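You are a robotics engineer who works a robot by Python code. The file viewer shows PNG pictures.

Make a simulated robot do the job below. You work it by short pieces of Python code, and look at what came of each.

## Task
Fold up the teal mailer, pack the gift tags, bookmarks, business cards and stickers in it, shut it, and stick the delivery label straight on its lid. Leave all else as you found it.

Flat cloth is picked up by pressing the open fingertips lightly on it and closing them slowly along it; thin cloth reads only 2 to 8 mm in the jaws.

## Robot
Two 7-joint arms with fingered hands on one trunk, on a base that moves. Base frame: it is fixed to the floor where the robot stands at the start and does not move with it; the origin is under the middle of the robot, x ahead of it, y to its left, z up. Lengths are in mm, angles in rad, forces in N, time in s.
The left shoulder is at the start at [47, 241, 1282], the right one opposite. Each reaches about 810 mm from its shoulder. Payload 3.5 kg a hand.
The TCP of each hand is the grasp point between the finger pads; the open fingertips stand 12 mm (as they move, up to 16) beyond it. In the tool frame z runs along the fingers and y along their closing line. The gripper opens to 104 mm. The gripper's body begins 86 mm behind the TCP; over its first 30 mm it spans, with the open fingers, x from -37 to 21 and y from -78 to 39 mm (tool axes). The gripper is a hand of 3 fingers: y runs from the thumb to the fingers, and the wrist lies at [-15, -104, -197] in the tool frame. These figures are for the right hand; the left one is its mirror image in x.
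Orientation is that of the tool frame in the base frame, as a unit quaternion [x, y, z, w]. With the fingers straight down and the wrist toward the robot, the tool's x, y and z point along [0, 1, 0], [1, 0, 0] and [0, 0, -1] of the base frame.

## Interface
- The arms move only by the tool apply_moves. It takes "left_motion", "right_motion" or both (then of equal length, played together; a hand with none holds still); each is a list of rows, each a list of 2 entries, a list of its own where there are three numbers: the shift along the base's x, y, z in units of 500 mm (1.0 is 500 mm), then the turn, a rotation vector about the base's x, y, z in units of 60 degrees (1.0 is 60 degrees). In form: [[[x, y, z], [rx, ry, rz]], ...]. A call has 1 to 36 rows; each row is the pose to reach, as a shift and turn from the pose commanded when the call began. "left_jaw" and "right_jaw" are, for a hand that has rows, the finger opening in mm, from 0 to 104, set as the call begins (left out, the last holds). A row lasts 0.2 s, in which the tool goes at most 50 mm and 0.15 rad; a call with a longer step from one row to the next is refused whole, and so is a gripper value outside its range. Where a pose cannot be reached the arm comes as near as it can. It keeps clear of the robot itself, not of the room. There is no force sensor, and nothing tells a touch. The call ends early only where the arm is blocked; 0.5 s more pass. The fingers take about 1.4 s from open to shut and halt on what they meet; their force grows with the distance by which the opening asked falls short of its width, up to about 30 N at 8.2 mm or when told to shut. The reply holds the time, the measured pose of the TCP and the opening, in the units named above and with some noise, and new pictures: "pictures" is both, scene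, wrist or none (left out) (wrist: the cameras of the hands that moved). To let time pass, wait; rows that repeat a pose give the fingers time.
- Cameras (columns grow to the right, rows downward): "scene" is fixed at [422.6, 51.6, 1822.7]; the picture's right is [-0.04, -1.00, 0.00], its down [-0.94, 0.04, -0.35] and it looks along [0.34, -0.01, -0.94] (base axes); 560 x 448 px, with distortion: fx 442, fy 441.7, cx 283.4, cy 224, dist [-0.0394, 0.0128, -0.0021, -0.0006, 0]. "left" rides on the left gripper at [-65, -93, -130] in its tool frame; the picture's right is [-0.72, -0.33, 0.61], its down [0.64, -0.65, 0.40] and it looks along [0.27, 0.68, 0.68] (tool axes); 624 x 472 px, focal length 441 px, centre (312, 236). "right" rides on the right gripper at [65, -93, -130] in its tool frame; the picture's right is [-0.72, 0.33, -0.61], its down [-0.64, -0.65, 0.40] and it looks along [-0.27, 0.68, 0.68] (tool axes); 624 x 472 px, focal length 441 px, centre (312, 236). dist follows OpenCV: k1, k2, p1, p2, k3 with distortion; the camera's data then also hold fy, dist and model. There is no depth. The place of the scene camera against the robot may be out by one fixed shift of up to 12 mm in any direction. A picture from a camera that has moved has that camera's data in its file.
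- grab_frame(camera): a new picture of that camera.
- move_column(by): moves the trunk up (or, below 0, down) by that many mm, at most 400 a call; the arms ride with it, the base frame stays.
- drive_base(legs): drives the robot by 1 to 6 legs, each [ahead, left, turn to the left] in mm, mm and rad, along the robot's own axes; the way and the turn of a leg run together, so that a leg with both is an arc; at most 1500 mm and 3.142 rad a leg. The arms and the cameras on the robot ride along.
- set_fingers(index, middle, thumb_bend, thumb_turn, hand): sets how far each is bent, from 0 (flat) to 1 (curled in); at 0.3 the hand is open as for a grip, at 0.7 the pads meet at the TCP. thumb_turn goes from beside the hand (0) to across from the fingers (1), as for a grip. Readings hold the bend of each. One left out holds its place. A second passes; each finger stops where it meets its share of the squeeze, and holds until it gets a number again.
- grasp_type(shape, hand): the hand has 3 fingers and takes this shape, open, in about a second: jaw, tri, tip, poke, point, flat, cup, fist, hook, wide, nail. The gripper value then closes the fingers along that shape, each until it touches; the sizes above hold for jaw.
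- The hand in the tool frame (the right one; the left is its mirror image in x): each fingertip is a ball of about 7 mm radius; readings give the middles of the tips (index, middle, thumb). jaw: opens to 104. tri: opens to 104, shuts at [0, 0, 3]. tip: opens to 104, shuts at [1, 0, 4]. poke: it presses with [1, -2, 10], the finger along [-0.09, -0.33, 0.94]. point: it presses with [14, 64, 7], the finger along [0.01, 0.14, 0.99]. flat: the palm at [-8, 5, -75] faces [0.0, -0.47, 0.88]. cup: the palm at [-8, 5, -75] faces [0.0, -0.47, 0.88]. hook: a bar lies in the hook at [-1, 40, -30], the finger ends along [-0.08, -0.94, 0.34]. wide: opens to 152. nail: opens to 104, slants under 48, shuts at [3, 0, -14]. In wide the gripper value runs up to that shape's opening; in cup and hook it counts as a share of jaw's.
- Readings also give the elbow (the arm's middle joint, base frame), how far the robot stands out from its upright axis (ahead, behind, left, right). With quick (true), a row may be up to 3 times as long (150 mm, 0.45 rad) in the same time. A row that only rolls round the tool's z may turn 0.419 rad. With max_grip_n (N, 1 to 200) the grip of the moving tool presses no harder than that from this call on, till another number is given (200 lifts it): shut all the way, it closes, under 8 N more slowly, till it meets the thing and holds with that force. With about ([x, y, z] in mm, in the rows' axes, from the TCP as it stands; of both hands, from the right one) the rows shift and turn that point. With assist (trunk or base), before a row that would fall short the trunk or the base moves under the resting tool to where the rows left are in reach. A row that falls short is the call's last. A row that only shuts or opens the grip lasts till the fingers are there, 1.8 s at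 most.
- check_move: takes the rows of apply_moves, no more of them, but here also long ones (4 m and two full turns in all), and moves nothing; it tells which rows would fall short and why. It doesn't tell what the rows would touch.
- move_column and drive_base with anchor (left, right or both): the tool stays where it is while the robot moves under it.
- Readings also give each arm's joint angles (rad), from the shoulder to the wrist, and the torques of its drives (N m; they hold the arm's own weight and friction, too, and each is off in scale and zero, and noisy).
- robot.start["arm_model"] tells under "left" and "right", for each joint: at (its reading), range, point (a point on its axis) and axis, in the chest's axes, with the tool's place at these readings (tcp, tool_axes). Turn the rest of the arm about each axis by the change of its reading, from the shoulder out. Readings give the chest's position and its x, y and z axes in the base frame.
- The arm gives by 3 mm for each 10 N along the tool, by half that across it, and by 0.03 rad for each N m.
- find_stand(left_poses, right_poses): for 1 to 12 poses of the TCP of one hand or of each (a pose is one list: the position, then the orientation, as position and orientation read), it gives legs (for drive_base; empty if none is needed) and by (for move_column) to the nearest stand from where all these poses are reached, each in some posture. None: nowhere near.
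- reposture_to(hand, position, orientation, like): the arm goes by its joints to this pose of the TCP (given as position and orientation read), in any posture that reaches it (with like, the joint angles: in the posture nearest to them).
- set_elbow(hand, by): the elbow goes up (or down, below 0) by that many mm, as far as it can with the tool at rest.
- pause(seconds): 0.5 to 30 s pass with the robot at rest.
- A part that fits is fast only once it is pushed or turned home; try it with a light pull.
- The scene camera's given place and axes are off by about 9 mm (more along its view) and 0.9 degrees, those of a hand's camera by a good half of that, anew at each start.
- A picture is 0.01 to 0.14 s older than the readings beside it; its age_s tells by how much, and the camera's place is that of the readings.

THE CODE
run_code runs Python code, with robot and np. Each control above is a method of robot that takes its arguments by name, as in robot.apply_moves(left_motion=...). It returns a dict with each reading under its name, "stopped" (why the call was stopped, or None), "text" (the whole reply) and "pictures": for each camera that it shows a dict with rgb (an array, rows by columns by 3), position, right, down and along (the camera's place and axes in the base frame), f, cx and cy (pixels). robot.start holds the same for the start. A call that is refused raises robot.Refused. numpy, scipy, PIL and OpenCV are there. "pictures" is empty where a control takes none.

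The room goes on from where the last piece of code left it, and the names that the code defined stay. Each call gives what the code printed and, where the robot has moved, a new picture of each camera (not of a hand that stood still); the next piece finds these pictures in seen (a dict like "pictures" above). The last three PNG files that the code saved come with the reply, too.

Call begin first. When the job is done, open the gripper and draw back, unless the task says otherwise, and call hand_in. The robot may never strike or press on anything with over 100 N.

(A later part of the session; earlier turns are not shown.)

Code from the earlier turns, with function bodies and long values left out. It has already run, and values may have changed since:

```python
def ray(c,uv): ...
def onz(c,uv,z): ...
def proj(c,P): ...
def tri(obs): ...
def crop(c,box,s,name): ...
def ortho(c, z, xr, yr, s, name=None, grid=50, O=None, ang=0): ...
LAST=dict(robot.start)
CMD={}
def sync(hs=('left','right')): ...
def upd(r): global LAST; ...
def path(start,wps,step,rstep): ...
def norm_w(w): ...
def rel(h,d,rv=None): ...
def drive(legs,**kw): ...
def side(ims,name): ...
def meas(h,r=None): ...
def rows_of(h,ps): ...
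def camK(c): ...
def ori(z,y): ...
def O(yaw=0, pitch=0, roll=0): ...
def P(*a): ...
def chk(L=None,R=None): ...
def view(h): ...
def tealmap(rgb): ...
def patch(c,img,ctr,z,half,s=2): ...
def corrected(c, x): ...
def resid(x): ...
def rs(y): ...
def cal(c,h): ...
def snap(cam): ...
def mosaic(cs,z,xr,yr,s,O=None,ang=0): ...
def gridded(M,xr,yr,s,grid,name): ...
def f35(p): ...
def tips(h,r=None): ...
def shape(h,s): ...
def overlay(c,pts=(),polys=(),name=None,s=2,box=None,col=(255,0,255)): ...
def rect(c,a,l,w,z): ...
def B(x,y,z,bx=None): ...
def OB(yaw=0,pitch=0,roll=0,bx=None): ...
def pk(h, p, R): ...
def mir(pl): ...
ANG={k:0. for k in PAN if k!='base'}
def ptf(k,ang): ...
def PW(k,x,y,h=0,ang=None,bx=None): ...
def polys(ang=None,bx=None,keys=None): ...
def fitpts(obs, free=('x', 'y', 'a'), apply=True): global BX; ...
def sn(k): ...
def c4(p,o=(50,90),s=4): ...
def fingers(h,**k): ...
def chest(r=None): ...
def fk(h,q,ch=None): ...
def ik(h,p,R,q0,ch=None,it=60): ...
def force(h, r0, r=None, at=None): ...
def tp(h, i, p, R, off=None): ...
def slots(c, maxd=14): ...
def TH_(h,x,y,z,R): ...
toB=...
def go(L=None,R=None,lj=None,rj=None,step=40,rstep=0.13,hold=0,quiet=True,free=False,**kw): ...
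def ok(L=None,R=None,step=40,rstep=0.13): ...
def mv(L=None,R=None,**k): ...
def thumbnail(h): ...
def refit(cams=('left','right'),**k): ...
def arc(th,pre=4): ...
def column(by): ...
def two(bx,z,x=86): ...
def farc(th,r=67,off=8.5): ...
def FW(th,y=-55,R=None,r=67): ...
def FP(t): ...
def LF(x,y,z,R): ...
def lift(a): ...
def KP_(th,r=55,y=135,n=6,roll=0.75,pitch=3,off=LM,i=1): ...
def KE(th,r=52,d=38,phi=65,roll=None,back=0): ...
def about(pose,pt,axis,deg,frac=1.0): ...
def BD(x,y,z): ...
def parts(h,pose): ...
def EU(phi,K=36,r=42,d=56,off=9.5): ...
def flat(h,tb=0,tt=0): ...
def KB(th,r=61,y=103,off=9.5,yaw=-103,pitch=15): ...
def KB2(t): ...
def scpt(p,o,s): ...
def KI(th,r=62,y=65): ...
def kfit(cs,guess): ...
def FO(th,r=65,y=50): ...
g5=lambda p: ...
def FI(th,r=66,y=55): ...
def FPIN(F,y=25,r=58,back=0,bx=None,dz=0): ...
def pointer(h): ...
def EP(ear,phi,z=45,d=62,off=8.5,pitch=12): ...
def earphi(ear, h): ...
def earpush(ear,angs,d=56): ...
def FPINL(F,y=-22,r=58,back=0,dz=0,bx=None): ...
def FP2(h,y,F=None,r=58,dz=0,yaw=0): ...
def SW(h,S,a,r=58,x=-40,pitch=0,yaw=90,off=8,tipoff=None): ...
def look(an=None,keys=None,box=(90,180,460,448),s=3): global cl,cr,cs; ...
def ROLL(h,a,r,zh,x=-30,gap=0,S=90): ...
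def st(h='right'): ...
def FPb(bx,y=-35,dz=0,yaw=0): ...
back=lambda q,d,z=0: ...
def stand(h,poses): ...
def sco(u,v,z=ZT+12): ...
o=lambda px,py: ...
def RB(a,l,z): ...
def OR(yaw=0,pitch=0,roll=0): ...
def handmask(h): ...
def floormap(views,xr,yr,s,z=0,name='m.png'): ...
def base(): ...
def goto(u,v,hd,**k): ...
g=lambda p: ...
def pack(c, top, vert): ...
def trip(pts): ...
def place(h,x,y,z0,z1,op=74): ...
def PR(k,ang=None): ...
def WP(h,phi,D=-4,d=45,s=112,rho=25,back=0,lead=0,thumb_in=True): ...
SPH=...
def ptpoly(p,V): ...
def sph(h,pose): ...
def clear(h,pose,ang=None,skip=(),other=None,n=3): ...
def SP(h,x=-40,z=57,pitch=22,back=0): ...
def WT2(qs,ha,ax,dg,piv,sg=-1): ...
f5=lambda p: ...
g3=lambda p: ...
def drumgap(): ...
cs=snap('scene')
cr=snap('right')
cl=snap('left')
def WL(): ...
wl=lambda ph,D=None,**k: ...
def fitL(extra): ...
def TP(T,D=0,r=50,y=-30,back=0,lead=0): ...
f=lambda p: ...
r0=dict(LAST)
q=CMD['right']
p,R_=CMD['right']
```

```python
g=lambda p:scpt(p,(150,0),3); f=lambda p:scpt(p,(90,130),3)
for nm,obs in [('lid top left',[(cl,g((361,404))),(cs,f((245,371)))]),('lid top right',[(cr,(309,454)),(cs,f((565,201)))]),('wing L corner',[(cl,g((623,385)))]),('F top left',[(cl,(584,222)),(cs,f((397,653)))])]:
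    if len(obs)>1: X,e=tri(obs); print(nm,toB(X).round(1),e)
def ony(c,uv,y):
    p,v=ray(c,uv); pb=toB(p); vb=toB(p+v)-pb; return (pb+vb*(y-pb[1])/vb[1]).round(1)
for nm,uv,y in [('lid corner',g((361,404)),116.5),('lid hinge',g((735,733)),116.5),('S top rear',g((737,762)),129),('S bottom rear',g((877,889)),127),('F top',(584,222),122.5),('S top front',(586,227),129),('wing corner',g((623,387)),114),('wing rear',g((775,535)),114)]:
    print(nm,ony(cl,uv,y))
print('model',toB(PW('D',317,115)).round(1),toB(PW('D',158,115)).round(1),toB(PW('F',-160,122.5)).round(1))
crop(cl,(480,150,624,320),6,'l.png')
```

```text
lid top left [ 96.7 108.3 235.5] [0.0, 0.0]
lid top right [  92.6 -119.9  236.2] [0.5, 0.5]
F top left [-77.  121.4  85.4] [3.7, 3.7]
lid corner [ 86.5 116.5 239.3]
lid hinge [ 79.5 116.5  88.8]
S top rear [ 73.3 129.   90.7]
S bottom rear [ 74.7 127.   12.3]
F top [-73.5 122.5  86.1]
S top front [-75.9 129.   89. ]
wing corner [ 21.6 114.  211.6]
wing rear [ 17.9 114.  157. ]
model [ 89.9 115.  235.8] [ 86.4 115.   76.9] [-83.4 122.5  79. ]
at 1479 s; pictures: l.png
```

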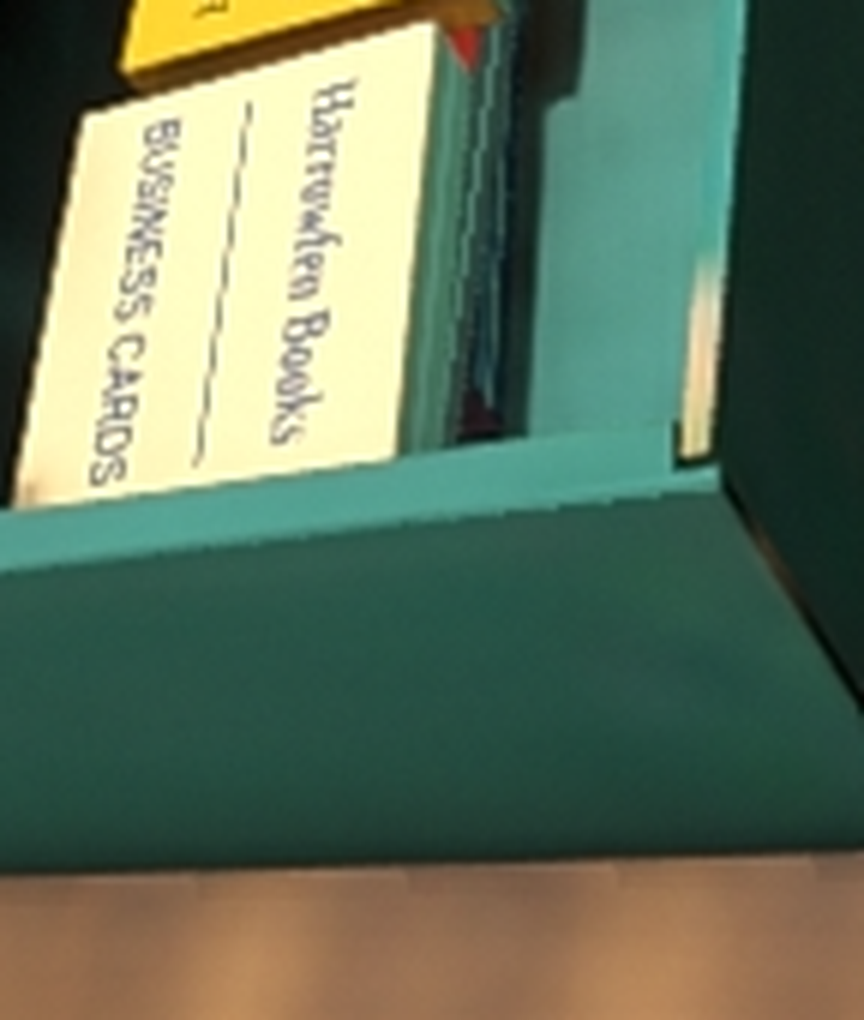

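```python
import inspect
look()
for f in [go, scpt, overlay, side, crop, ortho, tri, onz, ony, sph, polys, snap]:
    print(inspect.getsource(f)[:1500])
st('right'); st('left'); print(base())
```

```text
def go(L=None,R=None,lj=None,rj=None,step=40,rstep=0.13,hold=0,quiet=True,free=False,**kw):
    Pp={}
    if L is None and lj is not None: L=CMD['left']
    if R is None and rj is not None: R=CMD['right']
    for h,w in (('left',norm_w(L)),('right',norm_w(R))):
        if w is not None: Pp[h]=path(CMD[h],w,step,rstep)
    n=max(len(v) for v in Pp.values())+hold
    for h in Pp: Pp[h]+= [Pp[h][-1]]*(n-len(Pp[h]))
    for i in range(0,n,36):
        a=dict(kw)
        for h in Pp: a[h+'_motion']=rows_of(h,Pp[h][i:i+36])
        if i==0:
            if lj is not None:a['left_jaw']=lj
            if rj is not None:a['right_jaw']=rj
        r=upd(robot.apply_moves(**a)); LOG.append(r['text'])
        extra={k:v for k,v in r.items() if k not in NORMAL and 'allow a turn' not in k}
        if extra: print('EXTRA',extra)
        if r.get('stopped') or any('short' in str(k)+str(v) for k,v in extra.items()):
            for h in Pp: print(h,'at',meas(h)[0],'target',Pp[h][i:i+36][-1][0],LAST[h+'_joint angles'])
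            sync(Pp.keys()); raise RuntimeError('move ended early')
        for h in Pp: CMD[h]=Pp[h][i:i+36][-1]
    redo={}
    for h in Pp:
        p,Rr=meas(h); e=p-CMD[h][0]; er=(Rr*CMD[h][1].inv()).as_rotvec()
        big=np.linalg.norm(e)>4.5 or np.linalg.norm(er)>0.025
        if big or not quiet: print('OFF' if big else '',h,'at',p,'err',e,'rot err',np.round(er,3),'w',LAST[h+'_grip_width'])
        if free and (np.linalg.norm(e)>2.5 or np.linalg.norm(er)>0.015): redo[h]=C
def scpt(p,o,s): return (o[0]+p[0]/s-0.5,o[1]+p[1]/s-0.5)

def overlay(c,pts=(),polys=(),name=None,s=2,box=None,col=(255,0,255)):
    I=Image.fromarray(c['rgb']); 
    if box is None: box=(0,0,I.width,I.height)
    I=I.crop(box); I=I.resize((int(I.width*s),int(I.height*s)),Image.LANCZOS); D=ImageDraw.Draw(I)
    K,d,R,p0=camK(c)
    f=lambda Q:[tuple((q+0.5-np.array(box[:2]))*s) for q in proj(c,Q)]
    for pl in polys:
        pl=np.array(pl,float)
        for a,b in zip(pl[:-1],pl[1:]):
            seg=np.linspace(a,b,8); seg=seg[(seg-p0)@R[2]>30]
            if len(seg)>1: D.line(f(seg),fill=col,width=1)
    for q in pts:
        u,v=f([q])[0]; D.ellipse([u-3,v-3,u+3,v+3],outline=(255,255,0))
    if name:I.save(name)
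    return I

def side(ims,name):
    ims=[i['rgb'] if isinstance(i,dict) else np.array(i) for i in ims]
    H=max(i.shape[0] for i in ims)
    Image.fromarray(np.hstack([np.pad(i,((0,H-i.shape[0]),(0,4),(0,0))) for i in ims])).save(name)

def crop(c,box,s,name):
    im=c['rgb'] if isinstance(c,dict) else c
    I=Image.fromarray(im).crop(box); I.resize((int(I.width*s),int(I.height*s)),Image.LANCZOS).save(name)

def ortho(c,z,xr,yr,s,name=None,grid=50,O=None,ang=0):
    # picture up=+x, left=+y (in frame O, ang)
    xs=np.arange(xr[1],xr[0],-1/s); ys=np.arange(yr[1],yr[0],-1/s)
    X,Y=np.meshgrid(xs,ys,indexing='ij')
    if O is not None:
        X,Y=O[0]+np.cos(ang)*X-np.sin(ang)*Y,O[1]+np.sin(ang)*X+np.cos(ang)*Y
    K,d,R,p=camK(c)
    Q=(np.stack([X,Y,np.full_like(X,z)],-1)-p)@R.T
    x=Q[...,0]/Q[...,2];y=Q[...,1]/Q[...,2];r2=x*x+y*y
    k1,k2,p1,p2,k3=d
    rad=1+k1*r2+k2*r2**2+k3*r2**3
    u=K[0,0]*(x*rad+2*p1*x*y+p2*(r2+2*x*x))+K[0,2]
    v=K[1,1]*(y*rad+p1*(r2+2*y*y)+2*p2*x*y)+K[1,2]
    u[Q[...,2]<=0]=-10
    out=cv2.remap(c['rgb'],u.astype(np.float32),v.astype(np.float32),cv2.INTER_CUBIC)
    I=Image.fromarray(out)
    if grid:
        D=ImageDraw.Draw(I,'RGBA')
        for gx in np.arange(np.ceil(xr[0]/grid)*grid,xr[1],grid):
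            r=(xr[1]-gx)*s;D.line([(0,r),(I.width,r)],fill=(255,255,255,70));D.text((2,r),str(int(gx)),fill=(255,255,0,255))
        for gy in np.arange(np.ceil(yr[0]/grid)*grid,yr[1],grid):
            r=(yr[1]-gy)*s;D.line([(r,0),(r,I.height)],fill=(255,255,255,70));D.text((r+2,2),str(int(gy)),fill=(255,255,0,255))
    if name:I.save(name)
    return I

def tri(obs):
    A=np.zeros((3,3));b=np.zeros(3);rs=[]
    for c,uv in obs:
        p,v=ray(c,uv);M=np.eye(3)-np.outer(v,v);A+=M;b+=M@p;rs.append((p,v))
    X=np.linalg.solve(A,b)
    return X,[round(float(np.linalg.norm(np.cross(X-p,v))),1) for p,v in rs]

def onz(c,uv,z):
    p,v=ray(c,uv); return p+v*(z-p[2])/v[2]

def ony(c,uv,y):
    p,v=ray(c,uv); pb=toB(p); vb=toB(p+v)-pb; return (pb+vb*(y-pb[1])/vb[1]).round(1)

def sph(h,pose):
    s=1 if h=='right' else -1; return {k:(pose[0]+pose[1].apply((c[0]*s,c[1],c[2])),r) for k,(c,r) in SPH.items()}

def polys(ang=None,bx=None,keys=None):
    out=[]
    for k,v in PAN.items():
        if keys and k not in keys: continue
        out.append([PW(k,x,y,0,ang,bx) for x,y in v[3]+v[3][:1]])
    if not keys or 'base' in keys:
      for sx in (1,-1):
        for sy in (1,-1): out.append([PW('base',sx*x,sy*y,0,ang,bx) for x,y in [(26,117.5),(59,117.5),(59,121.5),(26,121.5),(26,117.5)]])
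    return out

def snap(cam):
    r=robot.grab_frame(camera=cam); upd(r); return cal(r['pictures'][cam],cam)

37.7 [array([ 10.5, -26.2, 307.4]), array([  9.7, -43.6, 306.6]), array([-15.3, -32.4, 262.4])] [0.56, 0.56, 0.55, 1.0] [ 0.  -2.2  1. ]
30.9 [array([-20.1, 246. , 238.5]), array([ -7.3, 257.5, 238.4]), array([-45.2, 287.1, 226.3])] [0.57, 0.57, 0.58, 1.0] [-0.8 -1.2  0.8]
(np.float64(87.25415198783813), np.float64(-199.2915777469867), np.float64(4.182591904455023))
at 1479 s; pictures: r.png, s.png
```

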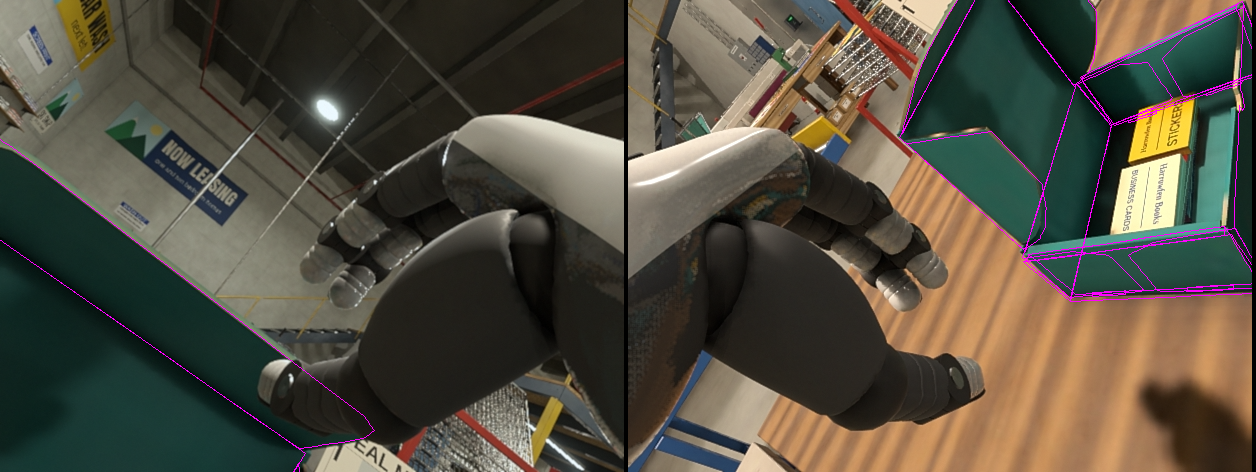

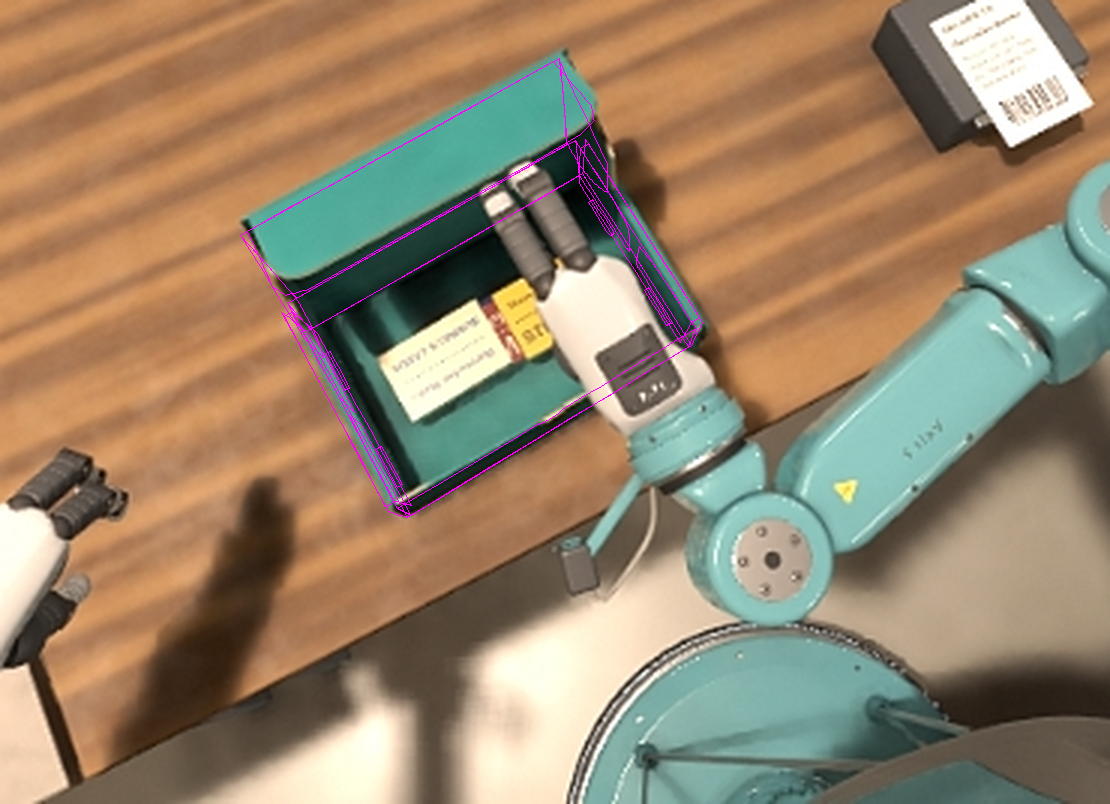

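```python
crop(cs,(160,185,340,360),6,'a.png')
crop(cl,(260,0,624,310),3,'b.png')
overlay(cl,polys=polys(),name='c.png',s=3,box=(260,0,624,310))
```

```text
at 1479 s; pictures: a.png, b.png, c.png
```

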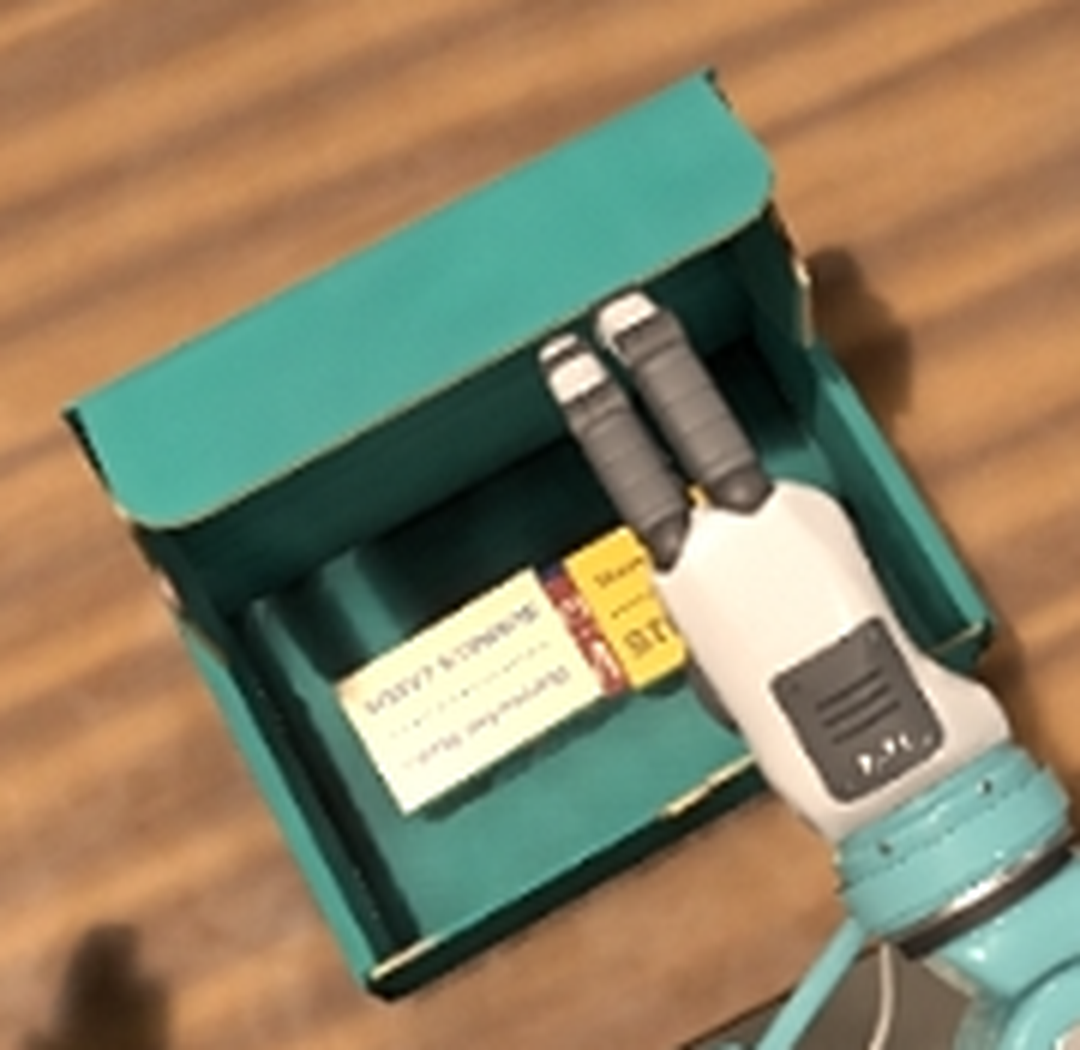

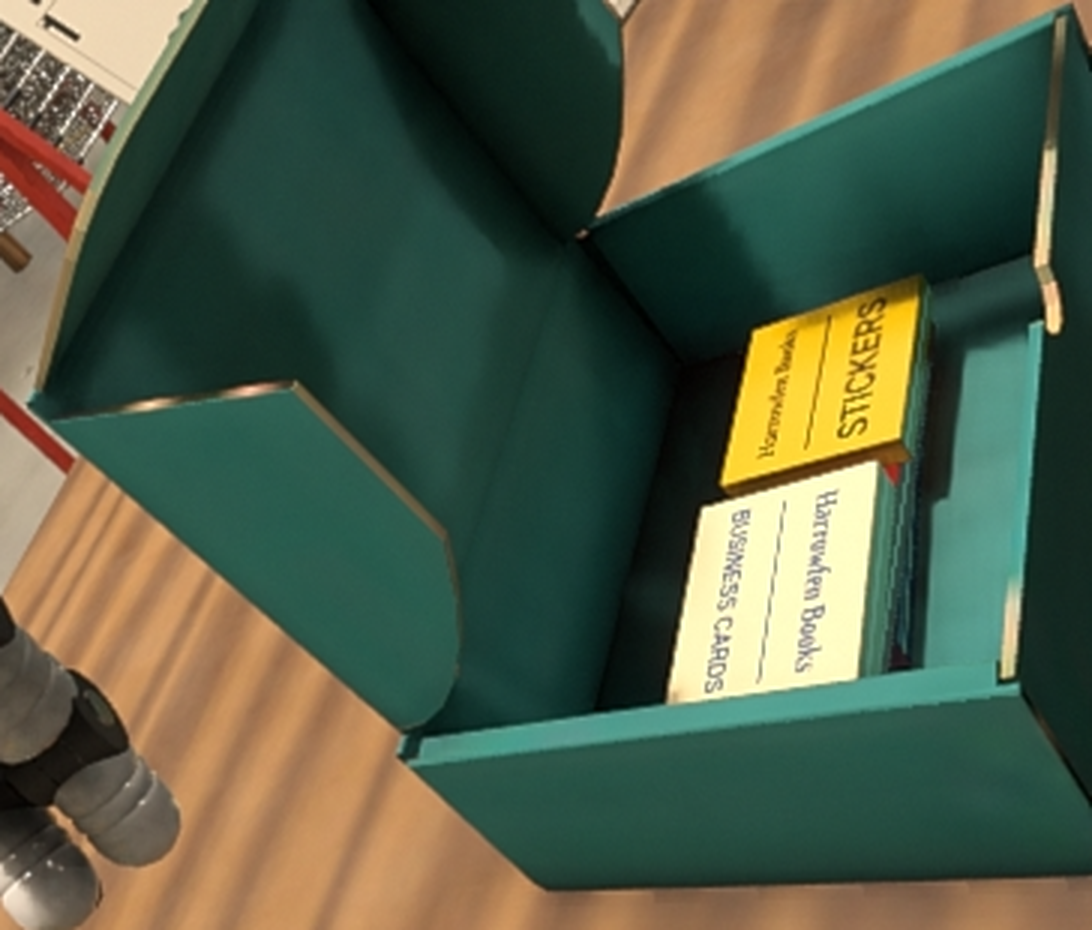

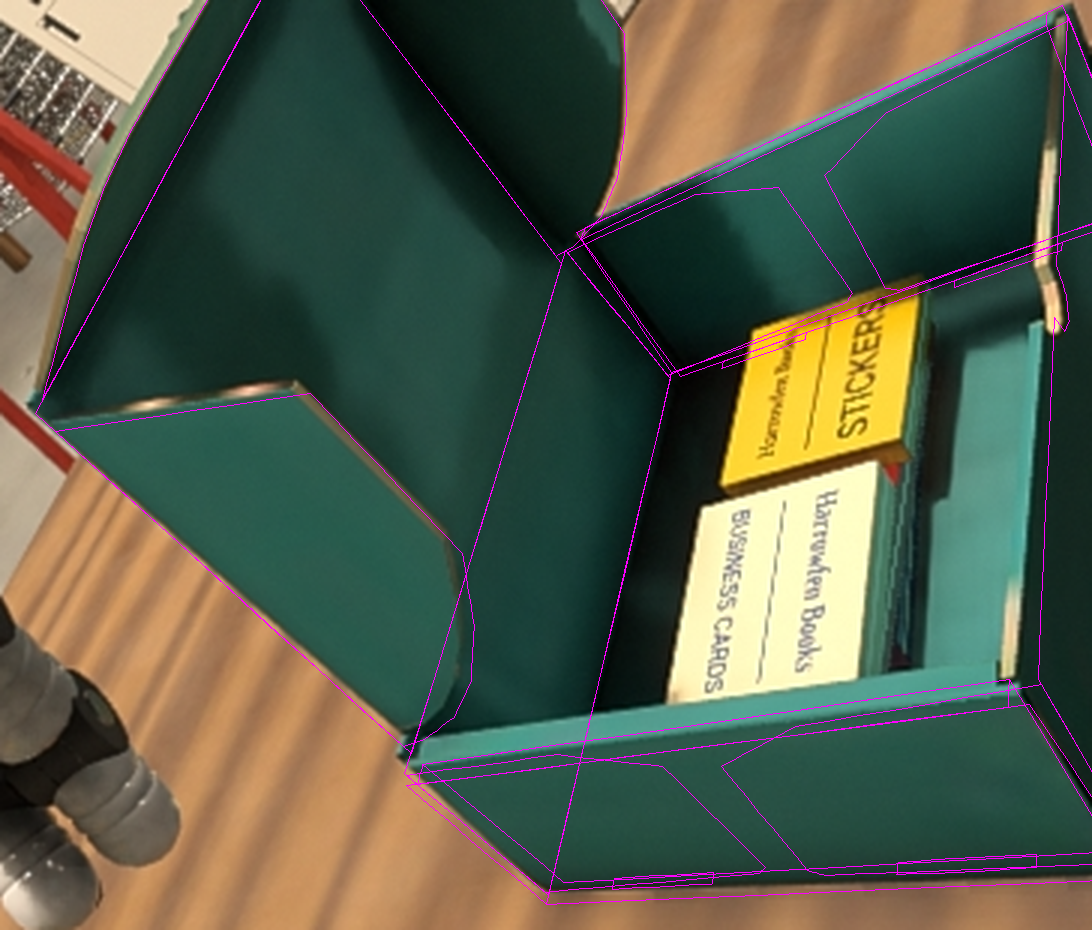

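```python
oL=[(cl,scpt(p,(260,0),3),k,x,y) for p,k,x,y in [((400,757),'Sl',82,204),((1020,690),'Sl',-82,204),((543,888),'base',82,126),((30,403),'D',317,115),((1068,5),'Sr',-82,-204),((295,383),'Wl',287,184)]]
oS=[(cs,scpt(p,(160,185),6),k,x,y) for p,k,x,y in [((63,413),'D',317,115),((713,68),'D',317,-115),((365,985),'Sl',-82,204),((993,622),'Sr',-82,-204)]]
fitpts(oL,free=('x','y','a','D','Wl'),apply=False)
fitpts(oS,free=('x','y','a','D'),apply=False)
fitpts(oL+oS,free=('x','y','a','D','Wl'),apply=False)
print(SPH)
```

```text
{'x': np.float64(614.4), 'y': np.float64(-158.7), 'a': np.float64(3.0), 'D': np.float64(0.6), 'Wl': np.float64(91.0)} res [4.1 1.5 0.4 0.5 3.3 0.3]
{'x': np.float64(612.1), 'y': np.float64(-157.2), 'a': np.float64(2.8), 'D': np.float64(-0.4)} res [0.6 0.7 0.6 0.6]
{'x': np.float64(614.1), 'y': np.float64(-158.4), 'a': np.float64(3.0), 'D': np.float64(0.6), 'Wl': np.float64(91.2)} res [4.3 1.4 0.3 0.3 3.2 0.4 1.2 0.2 0.8 1.7]
{'cam': ((65, -93, -130), 24), 'boom': ((35, -85, -145), 14), 'wrist': ((-15, -104, -197), 56), 'flange': ((-12, -58, -145), 44), 'body1': ((-8, 10, -98), 30), 'body2': ((-8, -20, -102), 32), 'body3': ((-8, -48, -102), 31), 'thb': ((0, -38, -62), 22), 'thm': ((0, -26, -28), 12), 'kn': ((-2, 26, -48), 19)}
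at 1479 s; pictures: none, as the robot has not moved
```

```python
BX=np.array([613.6,-158.2,2.9]); ANG.update(D=0.5,Wl=91)
def LA(th,T=None): return dict(ANG,D=th+90-ANG['K'],**({} if T is None else {'T':T}))
def PUSH(th,s,pit,w=104,y=0,h=-8.5):
    Fc=PW('D',158+s,y,h,LA(th)); R=OB(0,pit)
    return (Fc-R.apply([-2.5,7+w/2,3.5]),R)
def SQ(th,T,s=125,r=45,y=0):
    an=LA(th,T); Fc=toB(PW('D',158+s,y,-8.5,an)); Tc=toB(PW('T',317+r,y,-8.5,an))
    d=np.hypot(*(Fc-Tc)[[0,2]]); pit=np.degrees(np.arctan2(Fc[2]-Tc[2],Fc[0]-Tc[0])); R=OB(0,pit)
    return (B(*((Fc+Tc)/2))-R.apply([0,0,3]),R),float(d-14.5),pit
for th,s in [(-3,138),(10,136),(20,133),(30,130),(40,127),(55,125)]:
    p=PUSH(th,s,0); print(th,toB(p[0]).round(0),clear('right',p,LA(th)))
for th,T in [(55,62),(55,75),(55,90),(55,105),(62,105),(68,104)]:
    p,w,pit=SQ(th,T); print(th,T,toB(p[0]).round(0),round(w),round(pit),clear('right',p,LA(th,T)),'tip',toB(PW('T',390,0,0,LA(th,T))).round(0))
p0=PUSH(-3,138,0,h=-22)
up=(p0[0]+P(0,0,90),p0[1])
print(ok(R=[(B(0,-15,320),OB(0,40)),up,p0]+[PUSH(th,s,0) for th,s in [(10,136),(30,130),(55,125)]]+[SQ(55,105)[0],SQ(68,104)[0],PUSH(90,135,30)]))
print(LAST['right_joint angles'],drumgap())
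overlay(cl,polys=polys(keys=['F','Sl','Sr','K','D','T','Wl','Wr']),name='c.png',s=3,box=(260,0,624,310))
```

```text
-3 [ 43.   2. 218.] [(-6, 'kn', 'T'), (6, 'thb', 'T'), (15, 'body2', 'T')]
10 [ 12.   2. 216.] [(1, 'thm', 'T'), (3, 'kn', 'T'), (5, 'thb', 'T')]
20 [-10.   2. 208.] [(-12, 'thm', 'T'), (8, 'kn', 'T'), (13, 'thb', 'T')]
30 [-30.   2. 197.] [(1, 'thm', 'T'), (12, 'kn', 'T'), (14, 'kn', 'D')]
40 [-48.   2. 183.] [(12, 'thm', 'T'), (14, 'kn', 'D'), (14, 'kn', 'T')]
55 [-70.   2. 159.] [(20, 'kn', 'D'), (20, 'kn', 'T'), (29, 'thm', 'T')]
55 62 [-50.  -0. 158.] 62 0 [(19, 'thm', 'T'), (24, 'kn', 'D'), (24, 'kn', 'T')] tip [-109.   -0.  135.]
55 75 [-48.  -0. 154.] 59 8 [(17, 'thm', 'T'), (21, 'kn', 'D'), (21, 'kn', 'T')] tip [-100.    0.  121.]
55 90 [-45.   0. 149.] 54 17 [(16, 'thm', 'T'), (17, 'kn', 'D'), (17, 'kn', 'T')] tip [-86.   0. 108.]
55 105 [-41.  -0. 145.] 48 26 [(13, 'kn', 'D'), (13, 'kn', 'T'), (15, 'thm', 'T')] tip [-69.  -0.  99.]
62 105 [-48.  -0. 129.] 48 33 [(13, 'kn', 'D'), (13, 'kn', 'T'), (15, 'thm', 'T')] tip [-70.   0.  80.]
68 104 [-53.  -0. 115.] 48 38 [(13, 'kn', 'D'), (13, 'kn', 'T'), (15, 'thm', 'T')] tip [-71.   0.  64.]
True
[1.192, 0.36, -1.625, 2.082, -0.663, -1.719, 1.518] (440, 1093)
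at 1479 s; pictures: scene, c.png
```

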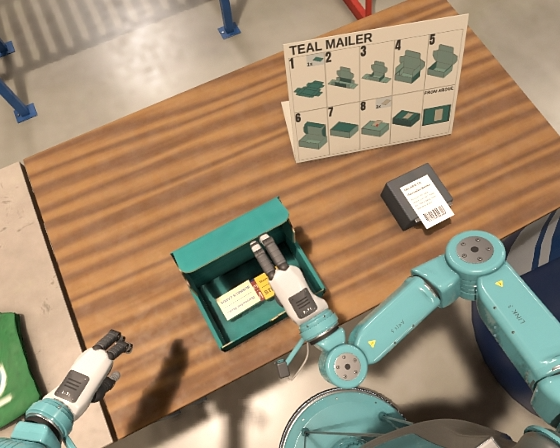

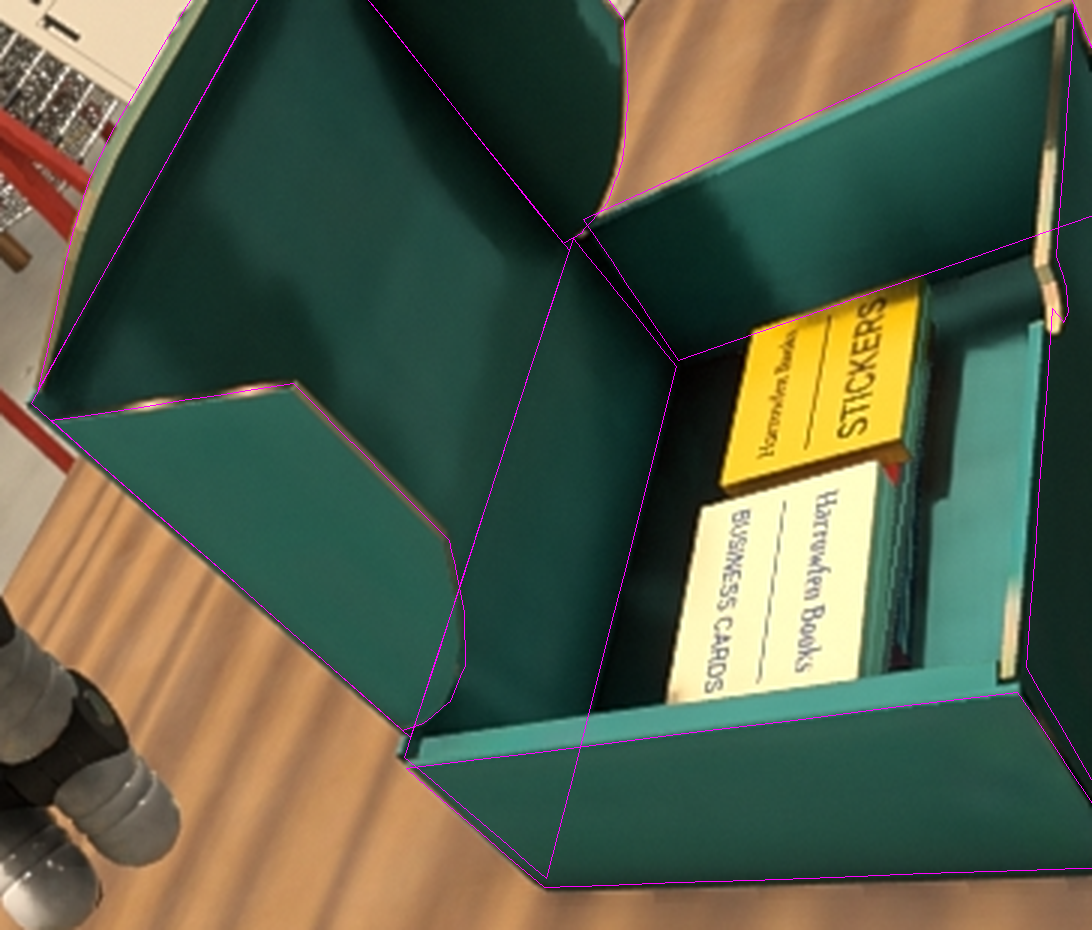

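```python
ANG['F']=92
p0=PUSH(-3,138,0,h=-20)
up=(p0[0]+P(0,0,85),p0[1])
mv(R=[(B(-15,-20,320),OB(0,50))])
mv(R=[up],rj=104)
st('right'); print(LAST['right_joint angles'],drumgap())
look()
```

```text
96.2 [array([114. ,  11.3, 299. ]), array([115.4,  -6. , 296.9]), array([ -4.7,   4.4, 298.1])] [0.31, 0.3, 0.34, 0.97] [ 1.4  2.4 -1. ]
[1.48, 0.07, -1.058, 1.391, 0.648, -1.723, 1.026] (530, 1188)
at 1483 s; pictures: scene, right, r.png, s.png
```

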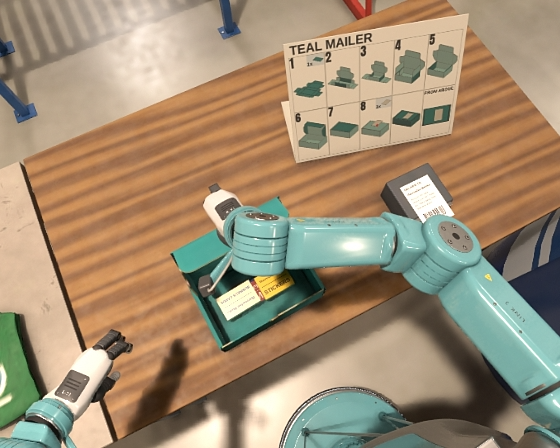

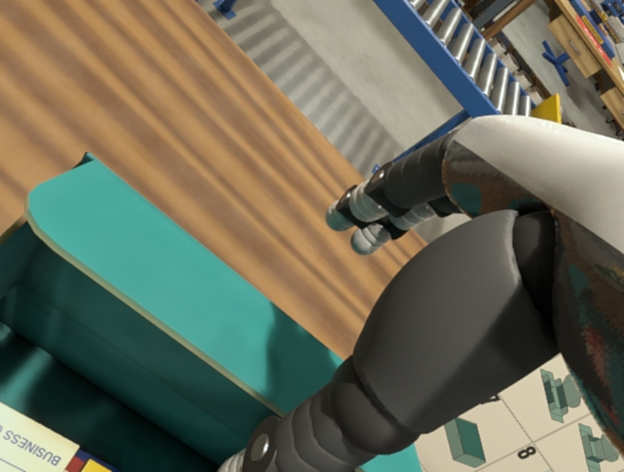

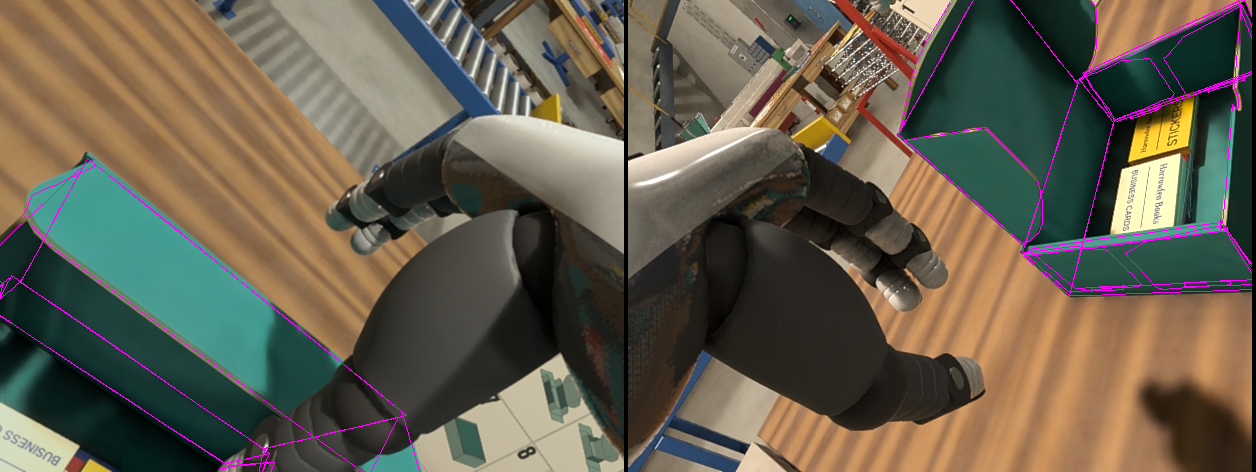

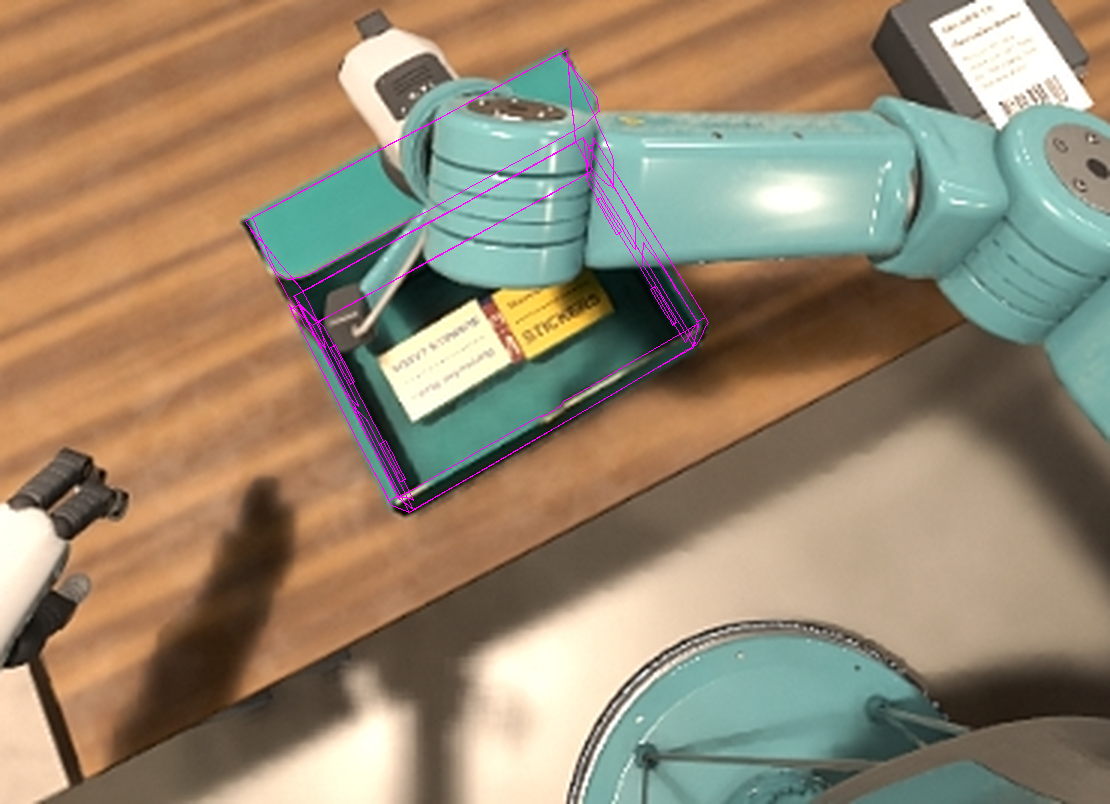

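```python
print([ (j['range']) for j in robot.start['arm_model']['right']['joints']] if 'joints' in robot.start['arm_model']['right'] else robot.start['arm_model']['right'].keys())
W=[PUSH(-3,146,-5,h=-16),PUSH(3,144,-5),PUSH(10,141,-4),PUSH(20,136,-2)]
print(ok(R=W))
go(R=W[:1],step=20)
st('right')
go(R=W[1:],step=8,hold=1)
st('right')
look(LA(20),keys=['F','Sl','Sr','K','D','T','Wl','Wr'])
```

```text
dict_keys(['at', 'range', 'point', 'axis', 'slides', 'tcp', 'tool_axes'])
True
96.2 [array([111.6,  12.1, 223. ]), array([112.7,  -5.1, 220.7]), array([ -6.8,   5.5, 232. ])] [0.31, 0.3, 0.34, 0.97] [ 2.4  3.4 -0.6]
94.7 [array([ 38.2,   9.8, 206.3]), array([ 49.9,  -7.3, 206.3]), array([-68.7,   4.4, 212.7])] [0.38, 0.3, 0.34, 0.97] [ 1.8  1.3 -0.5]
at 1490 s; pictures: scene, right, r.png, s.png
```

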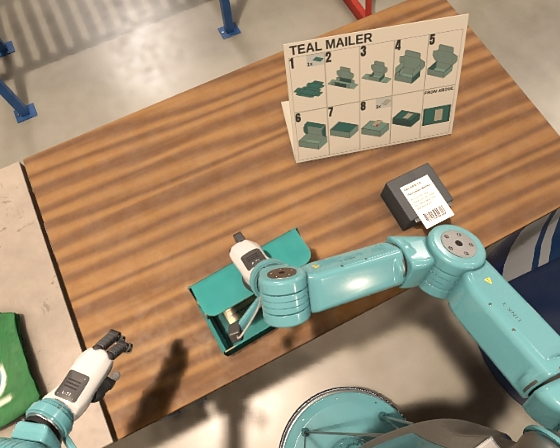

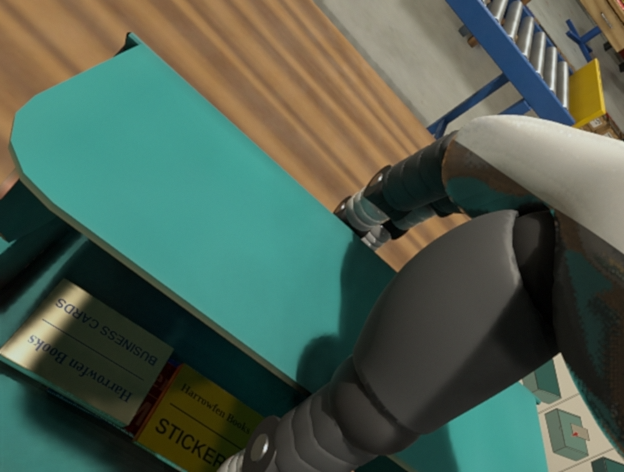

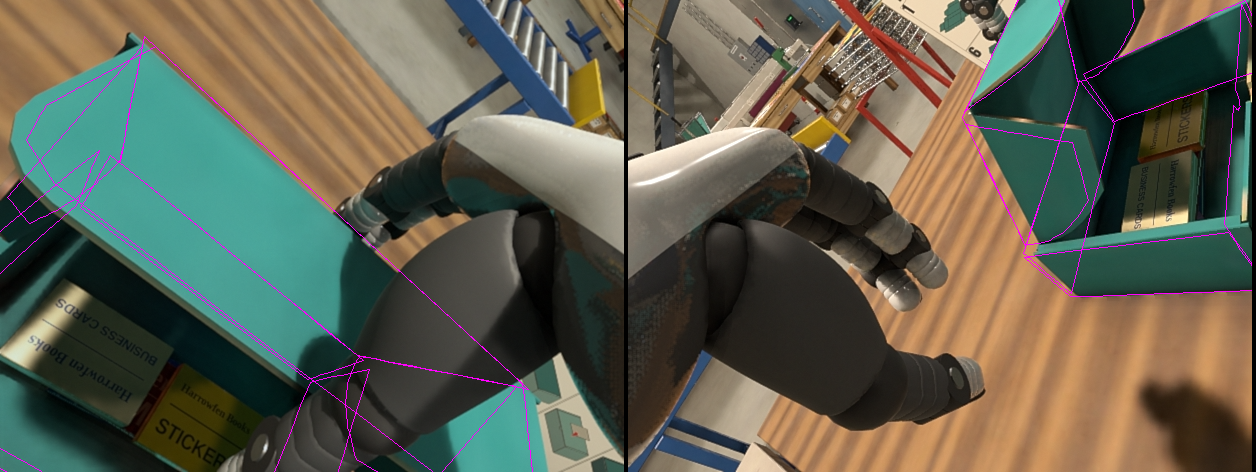

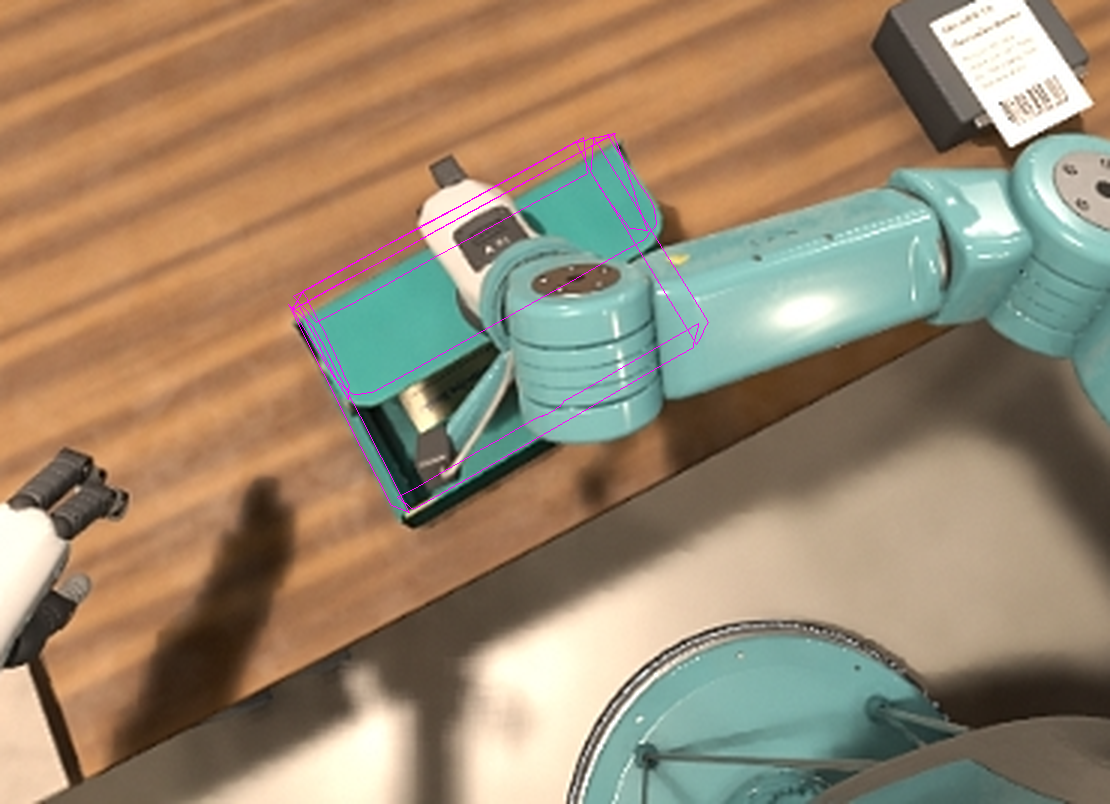

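```python
go(R=[PUSH(10,141,-4),PUSH(0,146,-5),PUSH(-3,150,-5,h=-14)],step=12)
go(R=[rel('right',(0,0,75))],step=20)
go(rj=56,hold=3)
st('right')
look()
crop(cl,(260,0,624,310),3,'b.png')
```

```text
56.1 [array([ 86.2,  10.7, 302.9]), array([ 85.7,  -5.8, 301.5]), array([ 15.8,   5.3, 309.7])] [0.48, 0.48, 0.49, 1.0] [ 1.7  2.8 -0.4]
at 1497 s; pictures: scene, right, r.png, s.png, b.png
```

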